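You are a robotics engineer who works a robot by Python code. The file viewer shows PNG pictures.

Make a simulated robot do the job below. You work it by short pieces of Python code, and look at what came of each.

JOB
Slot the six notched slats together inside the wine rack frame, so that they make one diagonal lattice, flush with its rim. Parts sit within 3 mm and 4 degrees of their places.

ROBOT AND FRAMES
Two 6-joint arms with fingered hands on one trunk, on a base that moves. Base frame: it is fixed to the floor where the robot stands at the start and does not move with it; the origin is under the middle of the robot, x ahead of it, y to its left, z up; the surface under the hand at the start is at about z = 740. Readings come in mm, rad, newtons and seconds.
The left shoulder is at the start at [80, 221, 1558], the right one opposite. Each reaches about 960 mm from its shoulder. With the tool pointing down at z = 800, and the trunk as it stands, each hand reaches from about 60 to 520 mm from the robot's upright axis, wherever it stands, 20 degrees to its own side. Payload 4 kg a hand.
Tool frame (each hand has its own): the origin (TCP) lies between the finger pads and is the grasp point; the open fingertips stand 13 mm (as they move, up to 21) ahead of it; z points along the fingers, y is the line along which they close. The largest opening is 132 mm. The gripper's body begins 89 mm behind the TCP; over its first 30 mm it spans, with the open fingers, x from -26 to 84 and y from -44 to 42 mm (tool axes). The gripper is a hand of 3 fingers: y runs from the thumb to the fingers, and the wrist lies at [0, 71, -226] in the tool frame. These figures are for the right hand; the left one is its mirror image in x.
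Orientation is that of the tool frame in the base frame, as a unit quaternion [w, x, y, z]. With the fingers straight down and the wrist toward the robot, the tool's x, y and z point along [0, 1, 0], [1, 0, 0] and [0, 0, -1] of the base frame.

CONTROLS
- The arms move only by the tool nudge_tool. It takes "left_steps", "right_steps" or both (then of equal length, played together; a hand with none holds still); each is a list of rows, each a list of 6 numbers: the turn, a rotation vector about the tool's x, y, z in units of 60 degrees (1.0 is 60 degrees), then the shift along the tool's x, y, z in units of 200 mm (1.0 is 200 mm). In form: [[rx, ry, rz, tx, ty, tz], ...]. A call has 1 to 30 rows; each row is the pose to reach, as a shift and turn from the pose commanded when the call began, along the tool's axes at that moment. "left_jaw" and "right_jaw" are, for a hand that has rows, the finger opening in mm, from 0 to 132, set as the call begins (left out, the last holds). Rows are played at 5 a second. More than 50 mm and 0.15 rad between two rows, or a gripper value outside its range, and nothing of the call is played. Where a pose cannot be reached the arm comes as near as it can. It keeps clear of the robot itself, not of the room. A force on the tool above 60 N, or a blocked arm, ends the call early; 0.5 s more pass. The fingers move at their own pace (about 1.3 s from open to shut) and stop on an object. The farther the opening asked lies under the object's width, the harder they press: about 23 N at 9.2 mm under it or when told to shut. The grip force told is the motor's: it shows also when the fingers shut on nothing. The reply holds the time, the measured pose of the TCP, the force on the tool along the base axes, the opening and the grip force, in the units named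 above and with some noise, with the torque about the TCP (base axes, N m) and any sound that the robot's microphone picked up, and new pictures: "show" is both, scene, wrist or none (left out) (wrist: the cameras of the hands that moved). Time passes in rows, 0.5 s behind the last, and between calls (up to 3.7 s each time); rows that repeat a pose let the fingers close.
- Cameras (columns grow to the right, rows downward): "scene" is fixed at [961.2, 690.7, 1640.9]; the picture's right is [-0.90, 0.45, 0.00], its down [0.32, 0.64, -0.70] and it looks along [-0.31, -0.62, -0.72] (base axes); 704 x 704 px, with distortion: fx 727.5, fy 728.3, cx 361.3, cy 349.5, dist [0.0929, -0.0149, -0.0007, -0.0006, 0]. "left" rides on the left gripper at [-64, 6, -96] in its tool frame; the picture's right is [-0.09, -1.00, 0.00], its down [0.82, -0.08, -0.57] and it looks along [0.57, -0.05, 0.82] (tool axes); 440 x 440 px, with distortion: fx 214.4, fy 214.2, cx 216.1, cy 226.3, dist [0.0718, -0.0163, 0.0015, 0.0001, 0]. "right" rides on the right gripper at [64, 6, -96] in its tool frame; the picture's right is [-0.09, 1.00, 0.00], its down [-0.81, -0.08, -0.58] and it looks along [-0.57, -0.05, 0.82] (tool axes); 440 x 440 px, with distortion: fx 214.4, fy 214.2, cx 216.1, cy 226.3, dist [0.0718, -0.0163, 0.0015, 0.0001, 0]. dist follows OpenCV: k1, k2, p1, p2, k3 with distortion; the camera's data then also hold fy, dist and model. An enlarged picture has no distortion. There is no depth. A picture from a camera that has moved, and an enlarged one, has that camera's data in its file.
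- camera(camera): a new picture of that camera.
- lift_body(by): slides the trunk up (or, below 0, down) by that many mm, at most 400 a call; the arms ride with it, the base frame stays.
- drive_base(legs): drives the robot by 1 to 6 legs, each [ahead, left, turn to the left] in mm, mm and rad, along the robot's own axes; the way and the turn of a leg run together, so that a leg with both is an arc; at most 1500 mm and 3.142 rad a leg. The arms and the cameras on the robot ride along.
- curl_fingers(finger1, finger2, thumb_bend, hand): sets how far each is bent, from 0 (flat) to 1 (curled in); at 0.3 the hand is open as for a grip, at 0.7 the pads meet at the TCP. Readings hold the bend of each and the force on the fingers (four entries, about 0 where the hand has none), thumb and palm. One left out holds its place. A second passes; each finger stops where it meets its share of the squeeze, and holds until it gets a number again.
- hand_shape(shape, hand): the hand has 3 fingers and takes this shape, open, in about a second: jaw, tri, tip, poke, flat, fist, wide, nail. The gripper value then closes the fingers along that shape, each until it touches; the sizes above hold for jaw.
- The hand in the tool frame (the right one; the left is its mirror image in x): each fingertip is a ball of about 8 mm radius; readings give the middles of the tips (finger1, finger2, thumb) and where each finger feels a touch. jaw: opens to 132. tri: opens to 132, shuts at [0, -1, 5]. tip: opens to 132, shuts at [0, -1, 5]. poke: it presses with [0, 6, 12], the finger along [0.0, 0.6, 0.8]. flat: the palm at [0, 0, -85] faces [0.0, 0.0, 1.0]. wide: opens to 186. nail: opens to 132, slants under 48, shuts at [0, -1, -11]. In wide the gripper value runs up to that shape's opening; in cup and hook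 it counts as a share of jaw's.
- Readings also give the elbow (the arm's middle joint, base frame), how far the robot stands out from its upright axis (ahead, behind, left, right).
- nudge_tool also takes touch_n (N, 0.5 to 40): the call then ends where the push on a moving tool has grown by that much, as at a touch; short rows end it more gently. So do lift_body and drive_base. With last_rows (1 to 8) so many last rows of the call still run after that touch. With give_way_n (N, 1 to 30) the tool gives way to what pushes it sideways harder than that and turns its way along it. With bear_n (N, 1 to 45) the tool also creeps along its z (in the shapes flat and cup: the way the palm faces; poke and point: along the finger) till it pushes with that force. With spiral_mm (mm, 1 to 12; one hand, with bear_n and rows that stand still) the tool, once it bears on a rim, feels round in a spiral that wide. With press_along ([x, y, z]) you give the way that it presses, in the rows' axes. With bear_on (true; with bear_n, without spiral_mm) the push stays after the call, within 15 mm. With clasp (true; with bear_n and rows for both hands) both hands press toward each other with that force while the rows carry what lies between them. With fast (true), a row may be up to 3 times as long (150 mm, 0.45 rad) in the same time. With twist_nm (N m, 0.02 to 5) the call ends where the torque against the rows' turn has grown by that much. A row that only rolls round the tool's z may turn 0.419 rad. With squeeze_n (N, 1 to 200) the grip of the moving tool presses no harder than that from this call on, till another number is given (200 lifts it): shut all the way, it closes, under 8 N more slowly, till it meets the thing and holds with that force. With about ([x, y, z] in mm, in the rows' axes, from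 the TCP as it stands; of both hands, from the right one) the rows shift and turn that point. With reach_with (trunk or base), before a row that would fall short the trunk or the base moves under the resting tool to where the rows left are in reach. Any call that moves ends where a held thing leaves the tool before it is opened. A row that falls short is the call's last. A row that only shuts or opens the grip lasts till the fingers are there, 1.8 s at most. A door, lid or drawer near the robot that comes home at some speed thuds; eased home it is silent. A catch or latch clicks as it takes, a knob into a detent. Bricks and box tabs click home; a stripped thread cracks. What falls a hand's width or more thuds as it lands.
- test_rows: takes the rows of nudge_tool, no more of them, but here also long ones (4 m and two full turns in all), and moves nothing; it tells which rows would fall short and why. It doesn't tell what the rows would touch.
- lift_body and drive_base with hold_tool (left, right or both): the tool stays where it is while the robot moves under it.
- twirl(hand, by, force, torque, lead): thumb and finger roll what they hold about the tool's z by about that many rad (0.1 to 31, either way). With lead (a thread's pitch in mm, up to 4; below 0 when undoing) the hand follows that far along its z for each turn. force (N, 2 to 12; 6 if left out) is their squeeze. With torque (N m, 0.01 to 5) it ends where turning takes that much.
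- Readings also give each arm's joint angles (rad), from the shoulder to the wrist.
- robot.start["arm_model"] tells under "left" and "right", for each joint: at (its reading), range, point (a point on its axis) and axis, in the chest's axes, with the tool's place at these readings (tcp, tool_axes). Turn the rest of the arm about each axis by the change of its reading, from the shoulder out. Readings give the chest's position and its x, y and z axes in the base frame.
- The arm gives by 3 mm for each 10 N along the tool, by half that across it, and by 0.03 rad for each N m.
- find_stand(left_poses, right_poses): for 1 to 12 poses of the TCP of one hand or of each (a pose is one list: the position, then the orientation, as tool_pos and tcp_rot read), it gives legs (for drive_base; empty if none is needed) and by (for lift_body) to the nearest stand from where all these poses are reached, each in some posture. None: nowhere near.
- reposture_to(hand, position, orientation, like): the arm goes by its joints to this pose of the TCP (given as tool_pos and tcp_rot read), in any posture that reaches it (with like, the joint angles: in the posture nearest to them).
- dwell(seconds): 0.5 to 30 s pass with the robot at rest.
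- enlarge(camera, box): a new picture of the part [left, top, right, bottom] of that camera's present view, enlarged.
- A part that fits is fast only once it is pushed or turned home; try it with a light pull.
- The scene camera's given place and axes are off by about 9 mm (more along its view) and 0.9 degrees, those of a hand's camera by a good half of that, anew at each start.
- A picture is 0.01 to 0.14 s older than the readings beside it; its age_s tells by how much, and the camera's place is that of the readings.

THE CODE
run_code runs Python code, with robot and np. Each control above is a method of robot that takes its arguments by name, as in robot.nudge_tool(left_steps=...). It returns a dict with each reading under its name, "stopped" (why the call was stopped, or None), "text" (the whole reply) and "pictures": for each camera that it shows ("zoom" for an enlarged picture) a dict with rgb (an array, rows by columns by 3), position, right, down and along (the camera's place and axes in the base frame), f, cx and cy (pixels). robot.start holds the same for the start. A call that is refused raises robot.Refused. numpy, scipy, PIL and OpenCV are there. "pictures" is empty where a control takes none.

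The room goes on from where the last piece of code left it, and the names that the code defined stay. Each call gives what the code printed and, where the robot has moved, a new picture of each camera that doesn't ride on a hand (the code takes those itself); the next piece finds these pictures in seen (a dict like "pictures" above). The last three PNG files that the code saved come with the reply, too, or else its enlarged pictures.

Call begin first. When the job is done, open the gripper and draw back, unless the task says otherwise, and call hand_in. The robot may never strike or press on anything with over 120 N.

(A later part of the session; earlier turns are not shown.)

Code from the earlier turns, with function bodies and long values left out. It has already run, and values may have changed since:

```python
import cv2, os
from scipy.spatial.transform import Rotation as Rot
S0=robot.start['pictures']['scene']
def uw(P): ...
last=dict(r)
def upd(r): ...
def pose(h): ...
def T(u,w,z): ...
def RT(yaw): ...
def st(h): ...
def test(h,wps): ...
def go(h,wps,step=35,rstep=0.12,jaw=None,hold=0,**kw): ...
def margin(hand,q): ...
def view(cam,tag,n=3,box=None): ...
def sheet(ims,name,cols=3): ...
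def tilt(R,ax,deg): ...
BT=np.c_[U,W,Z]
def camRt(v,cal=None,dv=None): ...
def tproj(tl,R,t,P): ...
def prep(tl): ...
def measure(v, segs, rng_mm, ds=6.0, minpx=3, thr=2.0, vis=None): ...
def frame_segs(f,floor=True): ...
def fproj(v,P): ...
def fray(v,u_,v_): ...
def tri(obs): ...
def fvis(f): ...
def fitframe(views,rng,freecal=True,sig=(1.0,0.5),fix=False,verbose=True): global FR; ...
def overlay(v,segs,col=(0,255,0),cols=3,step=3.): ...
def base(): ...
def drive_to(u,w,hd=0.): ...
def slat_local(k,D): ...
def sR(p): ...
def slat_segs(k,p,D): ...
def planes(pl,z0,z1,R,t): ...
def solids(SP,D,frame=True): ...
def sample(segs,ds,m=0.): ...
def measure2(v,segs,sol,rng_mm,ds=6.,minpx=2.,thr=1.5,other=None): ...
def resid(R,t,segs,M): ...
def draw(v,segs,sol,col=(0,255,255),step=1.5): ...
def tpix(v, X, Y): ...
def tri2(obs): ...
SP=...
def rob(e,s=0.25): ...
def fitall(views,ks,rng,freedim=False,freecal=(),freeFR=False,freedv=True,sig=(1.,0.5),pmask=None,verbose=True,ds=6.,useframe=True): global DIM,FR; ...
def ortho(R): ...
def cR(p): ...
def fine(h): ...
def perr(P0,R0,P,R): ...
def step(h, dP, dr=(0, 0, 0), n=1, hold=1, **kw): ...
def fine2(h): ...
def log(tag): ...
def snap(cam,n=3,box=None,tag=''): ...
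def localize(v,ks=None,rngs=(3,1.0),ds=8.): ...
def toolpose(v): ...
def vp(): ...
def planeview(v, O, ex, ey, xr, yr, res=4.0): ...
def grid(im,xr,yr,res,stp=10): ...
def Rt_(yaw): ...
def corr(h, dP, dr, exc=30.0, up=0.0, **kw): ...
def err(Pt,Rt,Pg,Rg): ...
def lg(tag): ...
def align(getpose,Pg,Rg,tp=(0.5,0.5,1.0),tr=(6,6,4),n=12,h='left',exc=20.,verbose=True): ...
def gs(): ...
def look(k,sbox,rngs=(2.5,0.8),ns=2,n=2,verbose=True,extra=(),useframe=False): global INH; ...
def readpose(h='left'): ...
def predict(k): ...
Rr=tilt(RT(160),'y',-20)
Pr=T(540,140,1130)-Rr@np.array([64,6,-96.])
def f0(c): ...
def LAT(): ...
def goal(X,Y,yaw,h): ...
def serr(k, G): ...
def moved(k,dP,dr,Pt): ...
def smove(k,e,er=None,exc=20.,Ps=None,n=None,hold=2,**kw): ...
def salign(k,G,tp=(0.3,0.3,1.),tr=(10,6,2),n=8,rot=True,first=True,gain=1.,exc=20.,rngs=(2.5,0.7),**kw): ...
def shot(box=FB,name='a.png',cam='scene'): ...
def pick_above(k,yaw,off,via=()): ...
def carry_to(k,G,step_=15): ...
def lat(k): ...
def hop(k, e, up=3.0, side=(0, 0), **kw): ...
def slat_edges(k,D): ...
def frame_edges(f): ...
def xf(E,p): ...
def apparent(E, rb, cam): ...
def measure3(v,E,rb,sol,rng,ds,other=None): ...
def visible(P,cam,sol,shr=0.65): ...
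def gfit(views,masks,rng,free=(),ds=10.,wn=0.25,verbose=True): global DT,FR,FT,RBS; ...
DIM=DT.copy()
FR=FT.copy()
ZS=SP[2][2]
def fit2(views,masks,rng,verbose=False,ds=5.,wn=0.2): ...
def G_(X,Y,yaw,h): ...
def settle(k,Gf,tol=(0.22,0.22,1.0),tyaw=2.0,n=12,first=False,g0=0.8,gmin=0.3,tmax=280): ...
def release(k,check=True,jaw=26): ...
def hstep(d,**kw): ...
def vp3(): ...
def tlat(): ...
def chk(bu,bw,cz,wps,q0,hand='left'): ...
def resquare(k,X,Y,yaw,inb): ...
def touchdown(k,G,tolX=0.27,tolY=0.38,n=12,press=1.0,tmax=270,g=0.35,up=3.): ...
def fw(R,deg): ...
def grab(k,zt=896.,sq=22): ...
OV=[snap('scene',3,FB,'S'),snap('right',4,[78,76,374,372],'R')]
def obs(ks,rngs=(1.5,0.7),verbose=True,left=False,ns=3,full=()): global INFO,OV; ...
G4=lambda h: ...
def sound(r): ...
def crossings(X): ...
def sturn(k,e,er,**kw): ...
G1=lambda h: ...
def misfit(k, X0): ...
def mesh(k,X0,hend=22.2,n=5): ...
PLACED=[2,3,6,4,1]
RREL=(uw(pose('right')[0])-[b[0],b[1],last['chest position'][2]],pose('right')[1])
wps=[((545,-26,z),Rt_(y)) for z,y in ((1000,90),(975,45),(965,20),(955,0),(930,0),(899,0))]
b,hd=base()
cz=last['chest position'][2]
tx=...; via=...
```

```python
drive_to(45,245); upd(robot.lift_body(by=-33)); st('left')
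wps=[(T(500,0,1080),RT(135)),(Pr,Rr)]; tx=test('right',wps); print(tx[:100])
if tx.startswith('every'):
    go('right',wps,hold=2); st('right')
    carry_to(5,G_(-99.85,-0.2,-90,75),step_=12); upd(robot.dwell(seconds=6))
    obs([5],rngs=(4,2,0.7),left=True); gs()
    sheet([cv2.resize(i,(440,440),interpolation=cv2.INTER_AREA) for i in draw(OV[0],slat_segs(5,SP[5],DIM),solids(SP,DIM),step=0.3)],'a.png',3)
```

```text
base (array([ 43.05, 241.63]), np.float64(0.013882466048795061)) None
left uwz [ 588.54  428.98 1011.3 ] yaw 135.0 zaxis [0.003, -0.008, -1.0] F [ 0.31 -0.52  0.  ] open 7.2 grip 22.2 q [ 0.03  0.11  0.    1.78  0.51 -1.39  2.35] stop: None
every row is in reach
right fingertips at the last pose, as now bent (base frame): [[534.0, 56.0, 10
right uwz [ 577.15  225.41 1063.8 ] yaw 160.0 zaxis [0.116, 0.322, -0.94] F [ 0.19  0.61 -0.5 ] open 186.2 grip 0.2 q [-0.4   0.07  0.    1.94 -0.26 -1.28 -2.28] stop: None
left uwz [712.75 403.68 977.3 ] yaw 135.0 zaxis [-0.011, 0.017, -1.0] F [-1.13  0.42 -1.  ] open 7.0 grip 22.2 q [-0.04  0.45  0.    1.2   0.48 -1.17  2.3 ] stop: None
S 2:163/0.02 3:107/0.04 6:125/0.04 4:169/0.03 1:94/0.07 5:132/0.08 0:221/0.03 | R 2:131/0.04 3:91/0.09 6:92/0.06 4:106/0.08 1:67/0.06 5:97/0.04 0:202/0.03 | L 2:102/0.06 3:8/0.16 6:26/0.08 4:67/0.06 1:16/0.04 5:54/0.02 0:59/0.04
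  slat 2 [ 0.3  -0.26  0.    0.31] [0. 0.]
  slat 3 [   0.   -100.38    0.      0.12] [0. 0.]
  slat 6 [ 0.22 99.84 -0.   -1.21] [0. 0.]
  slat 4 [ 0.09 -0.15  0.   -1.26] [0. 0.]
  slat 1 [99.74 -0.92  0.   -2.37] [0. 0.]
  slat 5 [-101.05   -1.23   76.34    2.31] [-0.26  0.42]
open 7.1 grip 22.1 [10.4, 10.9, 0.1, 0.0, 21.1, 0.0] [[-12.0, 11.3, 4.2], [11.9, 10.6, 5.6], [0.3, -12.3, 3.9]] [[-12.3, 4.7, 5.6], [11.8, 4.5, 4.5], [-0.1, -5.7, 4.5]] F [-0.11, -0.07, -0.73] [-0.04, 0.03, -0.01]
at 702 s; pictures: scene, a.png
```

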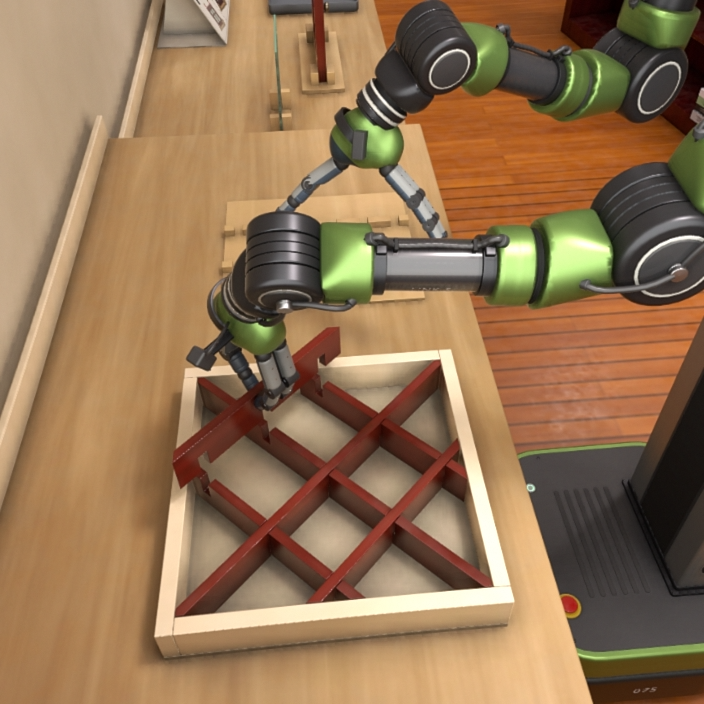

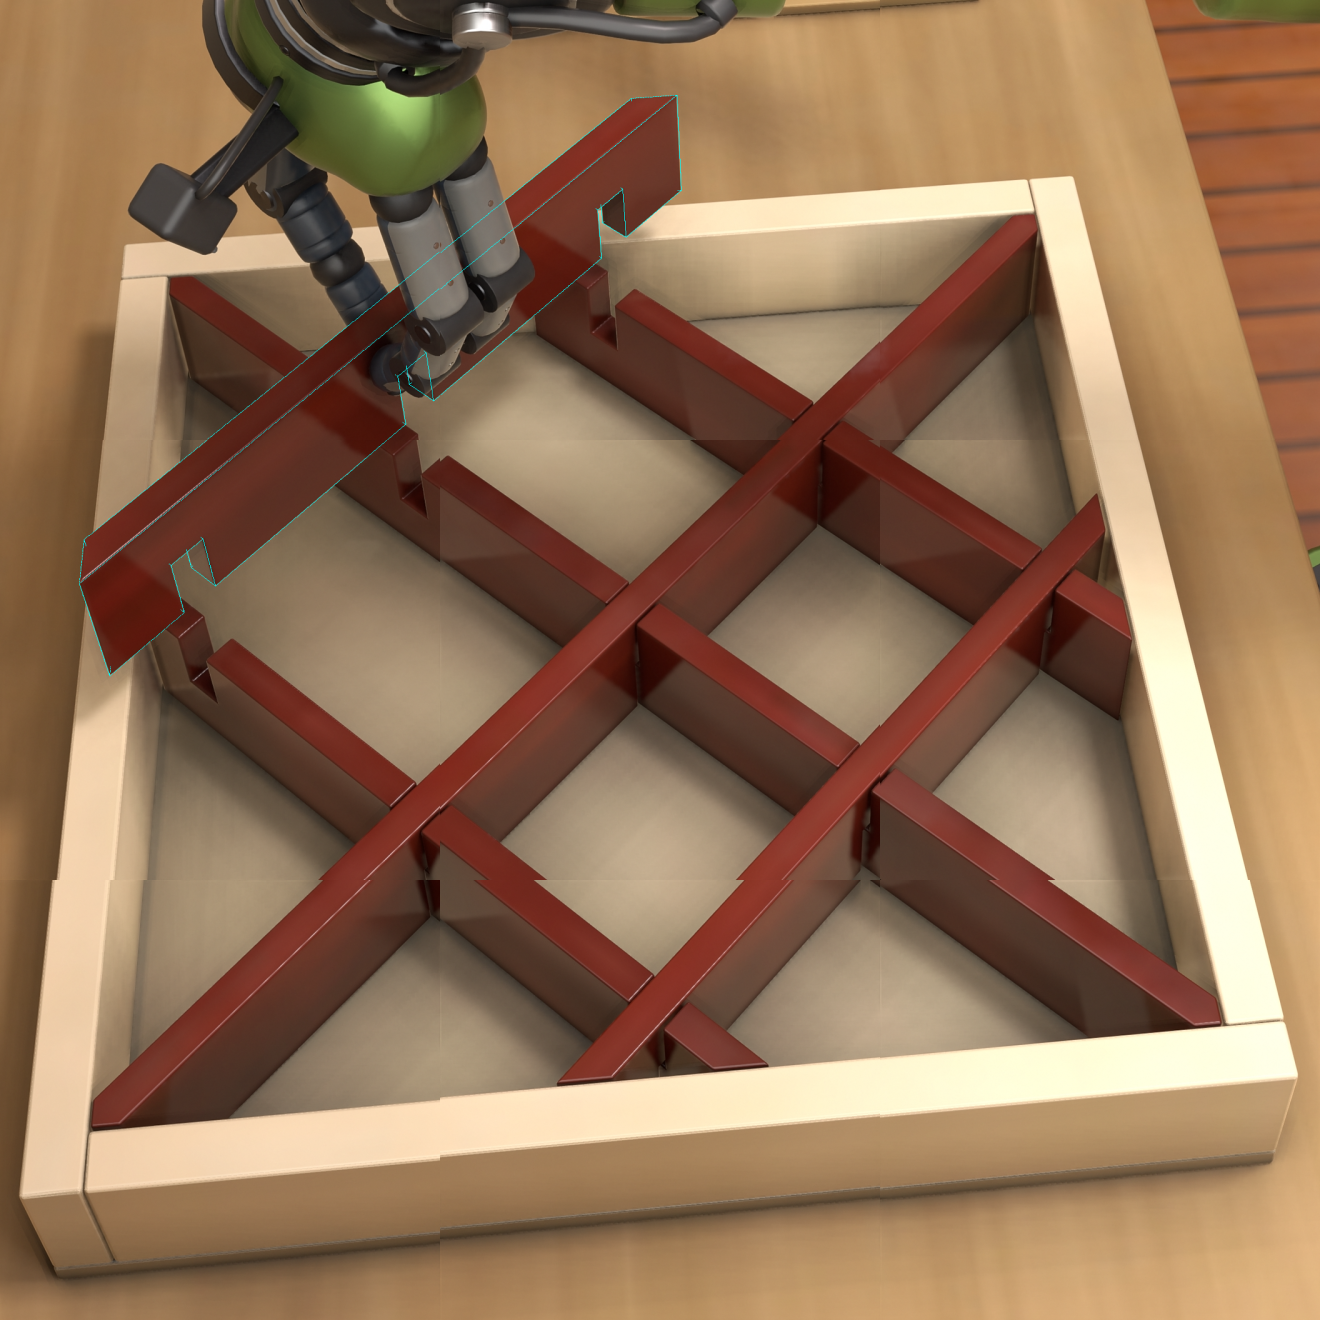

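```python
G5=lambda h: G_(-99.82,-0.2,-90-0.05,h)
e,er,Ps=serr(5,G5(58)); smove(5,e,er,Ps=Ps)
ok=salign(5,G5(55),tp=(0.5,0.5,1.5),tr=(8,6,2.0),n=9,rngs=(3,1.5,0.7),gain=0.7); print(ok,INFO); gs()
if ok:
    e,er,_=serr(5,G5(45.5)); r=smove(5,(e[0]*0.5,e[1]*0.5,e[2]),n=5,touch_n=1.5); gs()
    obs([5],rngs=(4,2,0.7)); print(serr(5,G5(45))[:2],misfit(5,-100).T)
shot()
```

```text
0 e [ 1.08 -1.51 -1.63] er [ 0.89 -4.37 -1.7 ] F [0.21, -0.33, -0.58] t 702.8
  1 e [ 0.31 -0.4  -1.38] er [ 0.72 -4.24 -1.51] F [-0.22, 0.26, -0.81] t 703.5
True ['S 2:161/0.02 3:103/0.04 6:113/0.04 4:170/0.03 1:94/0.06 5:137/0.06 0:222/0.03', 'R 2:133/0.04 3:80/0.10 6:88/0.07 4:100/0.09 1:68/0.06 5:104/0.04 0:208/0.03']
open 7.1 grip 22.1 [10.3, 10.8, 0.1, 0.0, 21.1, 0.1] [[-12.0, 11.3, 4.2], [11.9, 10.6, 5.6], [0.3, -12.3, 3.9]] [[-12.5, 4.5, 4.9], [12.5, 5.2, 5.1], [-0.4, -6.3, 3.7]] F [-0.22, 0.26, -0.81] [-0.03, 0.03, -0.02]
open 7.1 grip 21.9 [10.3, 10.9, 0.0, 0.1, 21.1, 0.1] [[-12.0, 11.3, 4.2], [11.9, 10.6, 5.6], [0.3, -12.3, 3.9]] [[-11.9, 5.2, 4.7], [11.9, 5.4, 4.7], [0.1, -5.7, 4.8]] F [0.28, -0.24, -1.01] [-0.02, -0.02, 0.02]
S 2:160/0.02 3:102/0.04 6:108/0.04 4:170/0.03 1:94/0.06 5:128/0.07 0:227/0.03 | R 2:134/0.04 3:75/0.10 6:85/0.06 4:97/0.09 1:69/0.05 5:96/0.05 0:212/0.03
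  slat 2 [ 0.3  -0.26  0.    0.2 ] [0. 0.]
  slat 3 [  -0.02 -100.39    0.      0.34] [0. 0.]
  slat 6 [ 0.24 99.85  0.   -1.44] [0. 0.]
  slat 4 [ 0.09 -0.19  0.   -1.25] [0. 0.]
  slat 1 [99.74 -0.93  0.   -2.42] [0. 0.]
  slat 5 [-99.47   0.1   46.09   0.85] [-0.04 -0.23]
(array([-0.35, -0.3 , -1.09]), array([ 0.63, -4.1 , -1.72])) [[-0.74 -0.33 -0.31]
 [-0.52 -0.38 -0.11]]
at 705 s; pictures: scene, a.png
```

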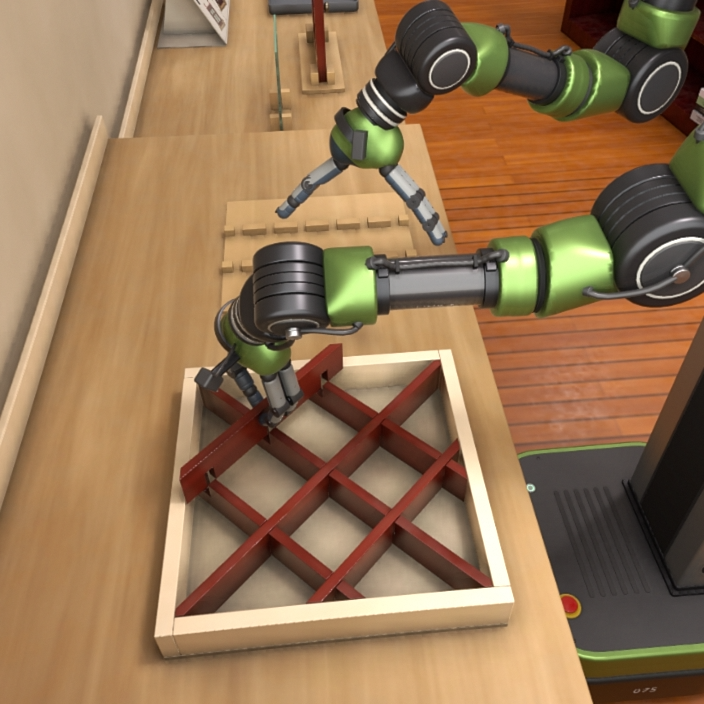

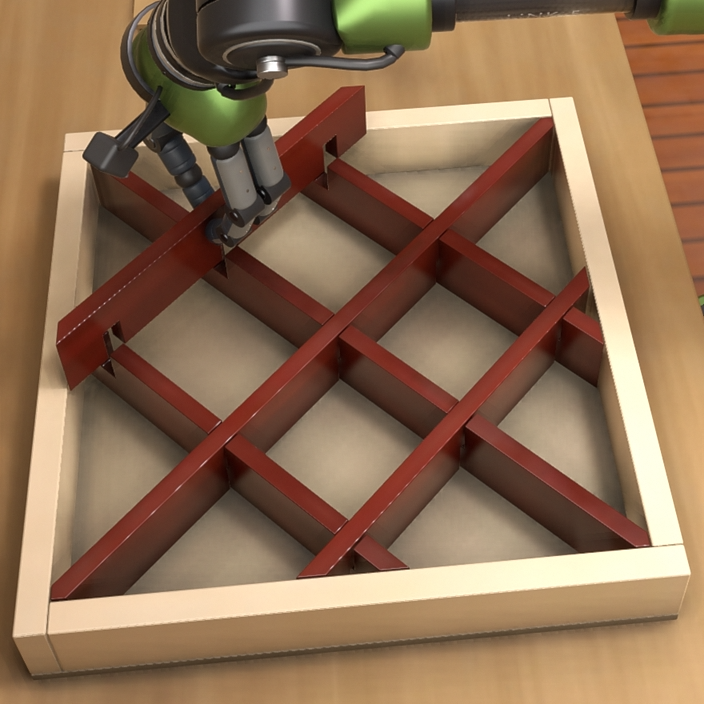

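```python
r=smove(5,(-0.3,-0.2,-18.3),n=9,touch_n=2); gs()
obs([5],rngs=(4,2,0.7),verbose=False)
ok=mesh(5,-100,n=8); print(ok); shot()
```

```text
open 7.1 grip 22.2 [10.3, 10.8, 0.0, 0.1, 21.1, 0.0] [[-12.0, 11.3, 4.2], [11.9, 10.6, 5.6], [0.3, -12.3, 3.9]] [[-11.3, 4.8, 5.2], [12.0, 4.9, 5.1], [0.6, -6.3, 3.8]] F [0.18, 0.22, -1.19] [0.0, 0.0, -0.01]
0 h 27.0 dX [-0.58 -0.24 -0.19] dY [-0.29 -0.16  0.09] dyaw -1.9
open 7.1 grip 22.6 [10.3, 10.8, 0.0, 0.0, 21.1, 0.0] [[-12.0, 11.3, 4.2], [11.9, 10.6, 5.6], [0.3, -12.3, 3.9]] [[-11.8, 4.8, 3.7], [12.2, 5.4, 5.2], [0.0, -6.3, 4.0]] F [0.39, -0.07, -1.0] [0.0, 0.02, 0.03]
1 h 22.2 dX [-0.48 -0.15 -0.14] dY [0.44 0.54 0.81] dyaw -1.7
True
at 709 s; pictures: scene, a.png
```

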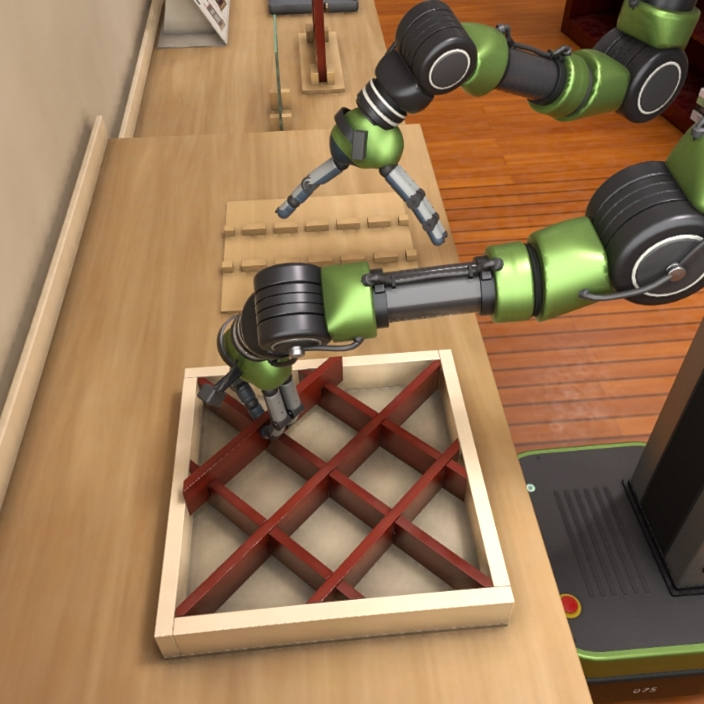

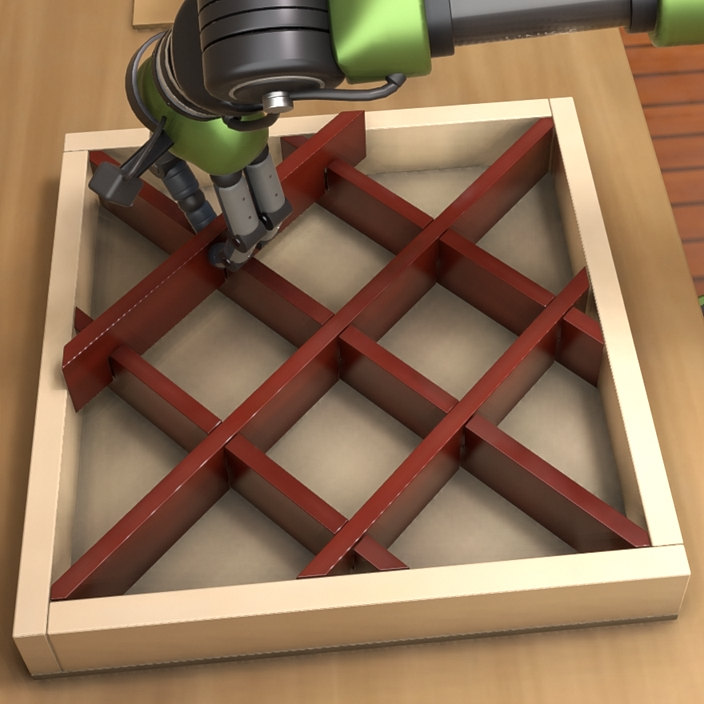

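```python
for sq in (8,2): step('left',(0,0,0),hold=4,left_jaw=0,squeeze_n=sq)
r=step('left',(0,0,0),hold=8,left_jaw=16); gs(); print(sound(r))
hstep((0,0,25),n=4,hold=0); go('left',[(T(690,400,1030),RT(135))],hold=2)
SP[5][2]=ZS; SP[5][4:]=0
obs([5],rngs=(2.5,1.2,0.7),full=(2,3,6,4,1)); shot()
```

```text
open 15.2 grip 0.0 [0.1, 0.0, 0.1, 0.0, 0.0, 0.0] [[-11.9, 15.4, 5.8], [12.4, 16.2, 4.7], [0.1, -16.5, 4.0]] [[-11.1, 5.2, 4.8], [12.2, 5.2, 4.8], [0.6, -7.6, 4.6]] F [0.03, -0.04, -0.2] [0.0, -0.03, 0.02]
[]
S 2:165/0.01 3:91/0.04 6:108/0.02 4:170/0.02 1:94/0.02 5:113/0.02 0:249/0.03 | R 2:137/0.05 3:96/0.08 6:87/0.08 4:125/0.08 1:69/0.05 5:64/0.09 0:222/0.02
  slat 2 [ 0.33 -0.21 -0.05  0.24] [0.   0.04]
  slat 3 [   0.07 -100.36   -0.02   -0.09] [-0.    0.02]
  slat 6 [ 0.23 99.89  0.   -1.4 ] [-0.04 -0.02]
  slat 4 [ 0.04 -0.13 -0.05 -1.13] [-0.02 -0.05]
  slat 1 [99.57 -0.83  0.   -2.43] [0.   0.23]
  slat 5 [-99.58  -0.19  -0.08  -1.25] [ 0.01 -0.03]
at 717 s; pictures: scene, a.png
```

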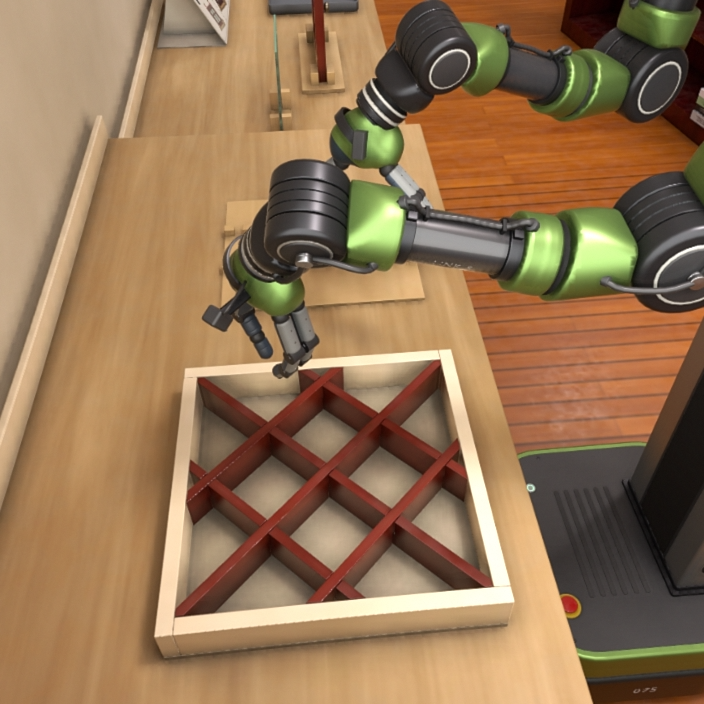

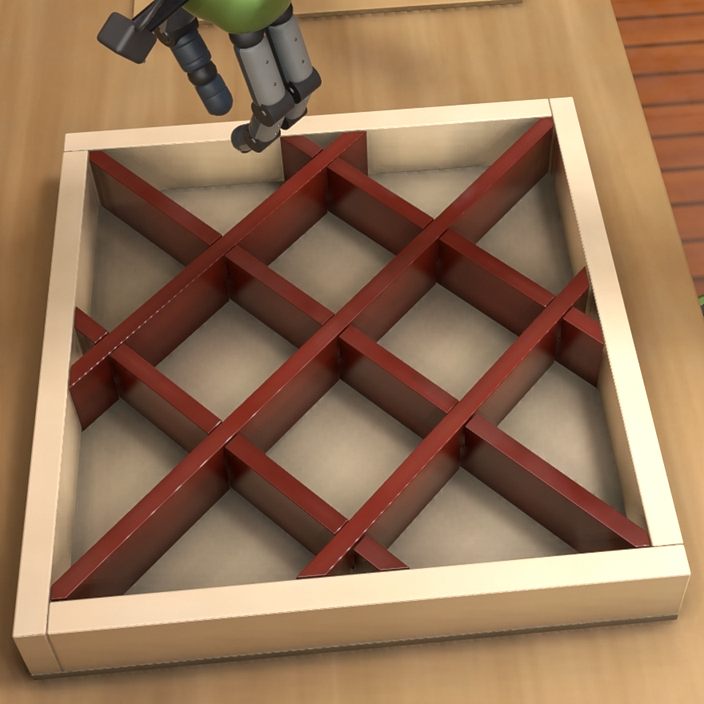

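```python
PLACED=[2,3,6,4,1,5]
def L2T(X,Y,h): return BT@(np.array([FR[0],FR[1],ZS+h])+LAT()@np.array([X,Y,0.]))
step('left',(0,0,0),hold=6,left_jaw=4,squeeze_n=10); print(last['left_fingertips'])
fy=np.mean([t[1] for t in last['left_fingertips'][:2]])
for X0 in (-100,0,100):
    go('left',[(L2T(X0-fy,35,45),RT(135)),(L2T(X0-fy,35,21),RT(135))],step=20,hold=2)
    r=step('left',(0,0,-13),n=9,hold=1,touch_n=7); z=last['left_tool_pos'][2]
    upd(robot.dwell(seconds=0.6)); print(X0,'tcp above rim %.1f'%(z-ZS),last['left_mean force'],last['left_finger forces'],sound(r))
    step('left',(0,0,32),n=4,hold=0)
shot()
```

```text
[[-12.0, 10.1, 5.2], [12.5, 10.5, 4.9], [0.5, -10.5, 3.9]]
STOPPED stopped in row 8 (left hand): the force on the tool changed by as much as was asked; the commanded pose now lies on the row's line, as far along as the tool got
-100 tcp above rim 15.0 [-0.73, 0.37, 3.48] [0.2, 3.5, 0.0, 0.0, 0.0, 0.1] []
STOPPED stopped in row 10 (left hand): the force on the tool changed by as much as was asked; the commanded pose now lies on the row's line, as far along as the tool got
0 tcp above rim 14.5 [-0.33, -0.11, 0.75] [0.6, 0.7, 0.0, 0.1, 0.0, 0.1] []
STOPPED stopped in row 10 (left hand): the force on the tool changed by as much as was asked; the commanded pose now lies on the row's line, as far along as the tool got
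100 tcp above rim 14.1 [-0.37, 0.0, 2.6] [1.4, 1.4, 0.0, 0.0, 0.0, 0.0] []
at 738 s; pictures: scene, a.png
```

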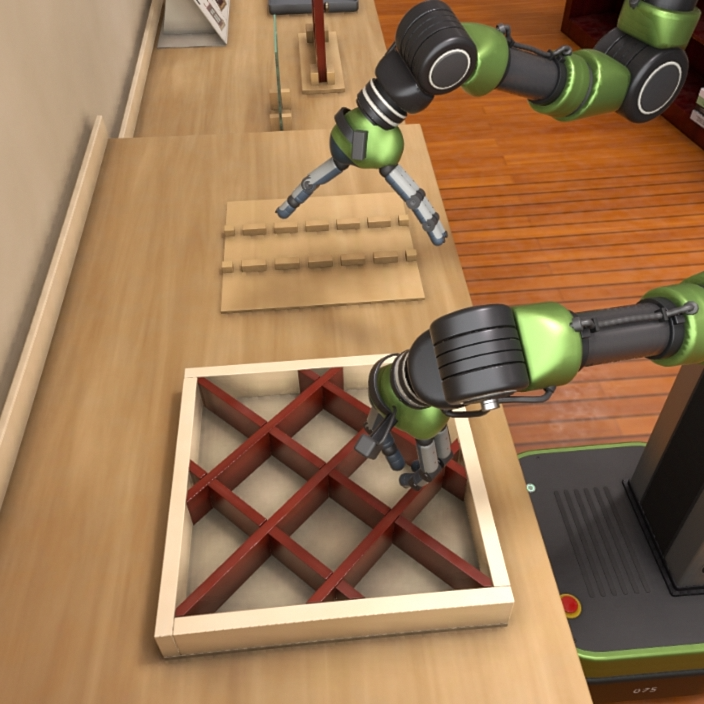

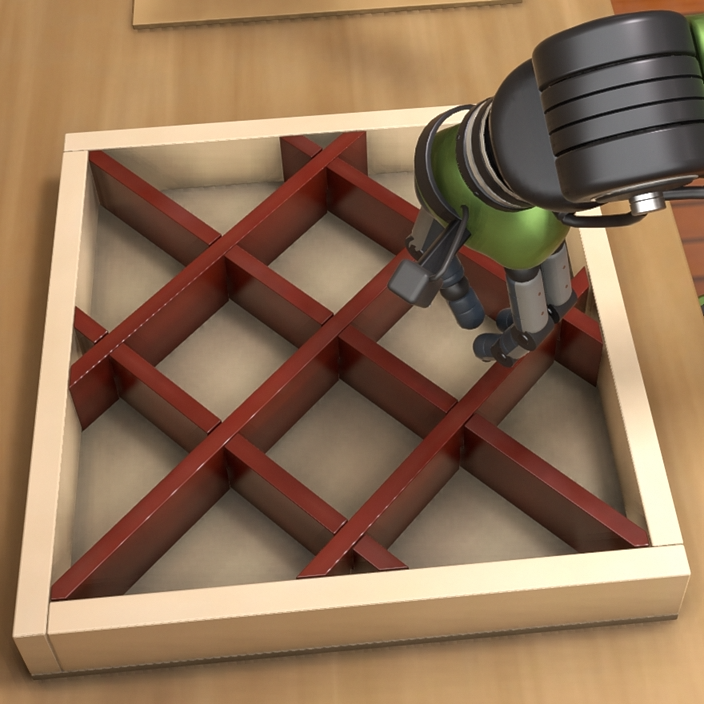

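```python
step('left',(0,0,60),n=3,hold=0)
wps=[(T(500,620,1080),RT(135)),(T(420,700,1090),RT(145))]; tx=test('left',wps); print(tx[:100])
if tx.startswith('every'): go('left',wps,jaw=132,hold=4,squeeze_n=200); st('left')
upd(robot.dwell(seconds=5))
PLACED=[2,3,6,4,1]; obs([5],rngs=(2.,0.7),full=(2,3,6,4,1)); print('rim',FR[6],'tops',[round(float(SP[k][2]),2) for k in SP])
upd(robot.hand_shape(shape='jaw',hand='right'))
wps=[(T(500,0,1090),RT(135)),(T(420,-180,1090),RT(105))]; tx=test('right',wps); print(tx[:100])
if tx.startswith('every'): go('right',wps,hold=2); st('right')
drive_to(-120,243); st('left'); st('right')
S9=robot.camera(camera='scene')['pictures']['scene']
sheet([S0['rgb'],S9['rgb']],'b.png',2); shot()
```

```text
every row is in reach
left fingertips at the last pose, as now bent (base frame): [[649.0, 516.0, 10
left uwz [ 422.28  701.44 1089.8 ] yaw 145.1 zaxis [0.007, -0.002, -1.0] F [0.71 0.38 0.1 ] open 131.4 grip 0.1 q [ 0.85  0.05  0.    2.08  0.76 -1.93  2.02] stop: None
S 2:165/0.02 3:95/0.04 6:114/0.02 4:174/0.02 1:94/0.02 5:118/0.02 0:235/0.02 | R 2:142/0.04 3:94/0.08 6:92/0.06 4:122/0.07 1:66/0.05 5:66/0.08 0:230/0.01
  slat 2 [-0.2  -0.23 -0.04  0.15] [0.01 0.06]
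  slat 3 [  -0.48 -100.4    -0.02   -0.49] [-0.    0.01]
  slat 6 [-0.27 99.89  0.02 -1.18] [-0.05 -0.03]
  slat 4 [-0.01 -0.13 -0.05 -0.58] [-0.   -0.07]
  slat 1 [99.55 -0.91 -0.04 -1.93] [0.01 0.03]
  slat 5 [-99.66  -0.21  -0.04  -1.02] [0.02 0.06]
rim 907.4737760326674 tops [907.41, 907.36, 907.34, 907.37, 907.35, 907.35]
every row is in reach
right fingertips at the last pose, as now bent (base frame): [[322.0, -246.0, 
right uwz [ 424.12 -182.06 1089.9 ] yaw 105.1 zaxis [0.003, 0.003, -1.0] F [ 0.38  0.68 -0.4 ] open 131.6 grip 0.0 q [ 0.47 -0.1   0.    2.24 -0.5  -1.63 -2.46] stop: None
base (array([-126.85,  245.63]), np.float64(-0.005117533951204956)) None
left uwz [ 258.6   696.91 1090.6 ] yaw 144.1 zaxis [0.004, -0.002, -1.0] F [ 0.19  0.61 -0.8 ] open 131.4 grip 0.0 q [ 0.85  0.05  0.    2.09  0.76 -1.93  2.02] stop: None
right uwz [ 247.03 -184.94 1089.3 ] yaw 104.3 zaxis [0.004, 0.006, -1.0] F [-0.3   0.21 -0.4 ] open 131.6 grip 0.1 q [ 0.47 -0.1   0.    2.25 -0.5  -1.63 -2.46] stop: None
at 754 s; pictures: scene, b.png, a.png
```

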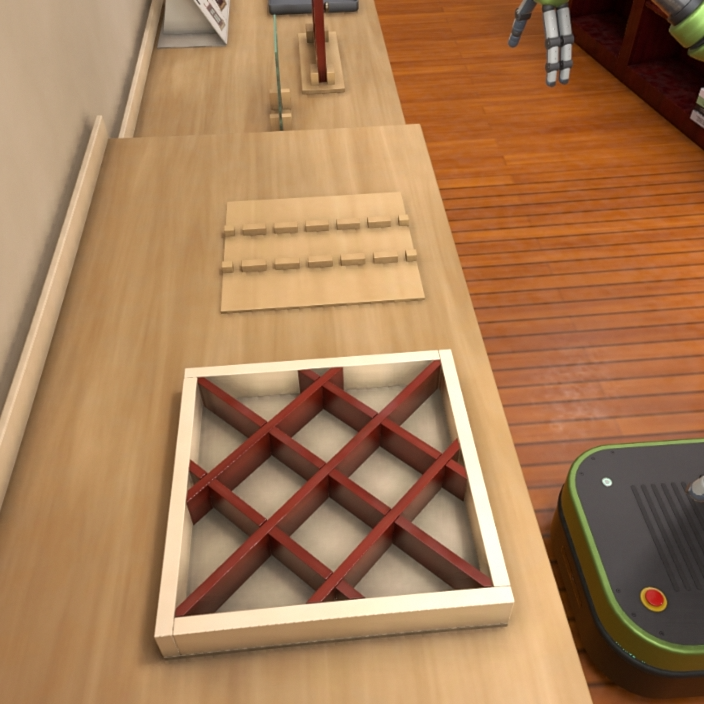

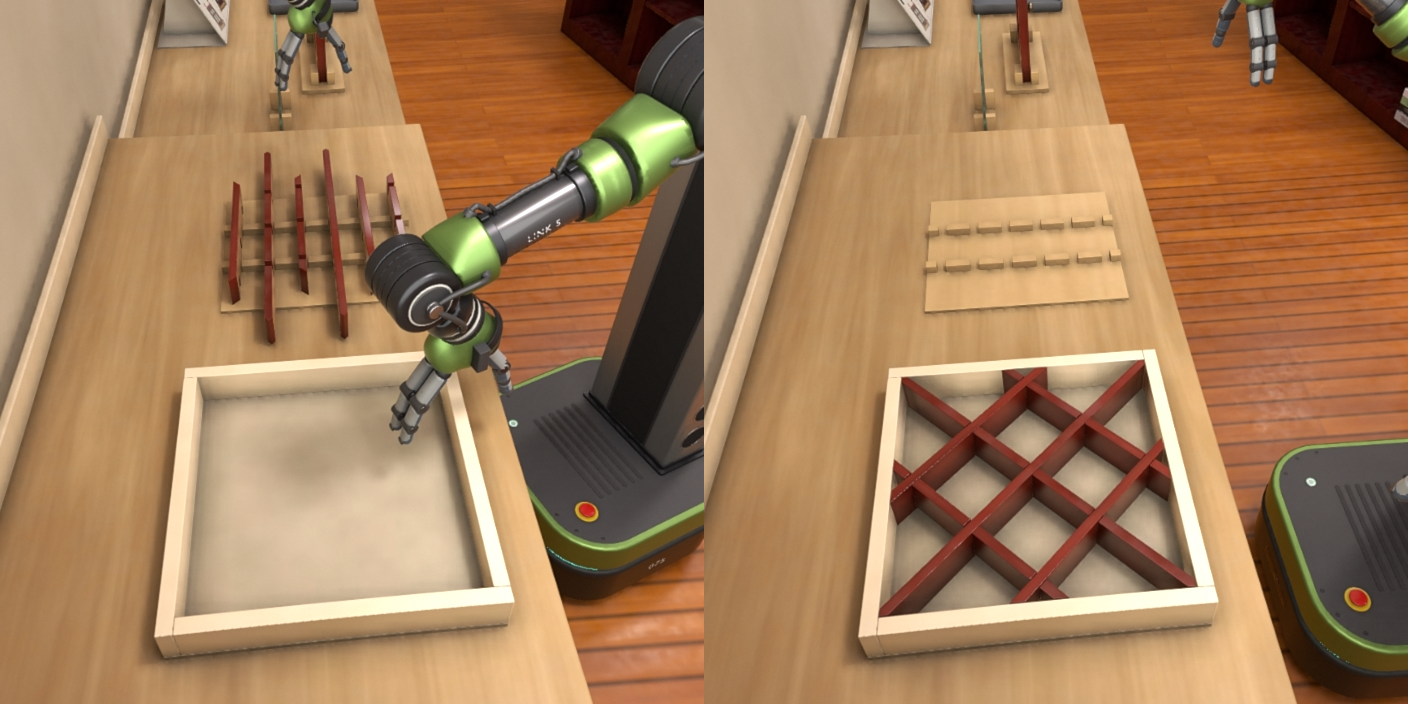

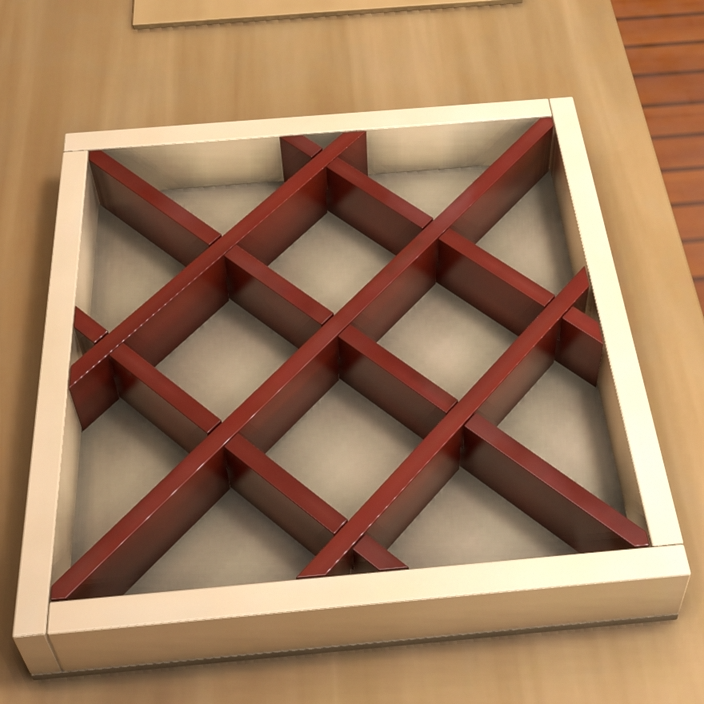

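Request:
hand_in()

```text
Handed in.
```

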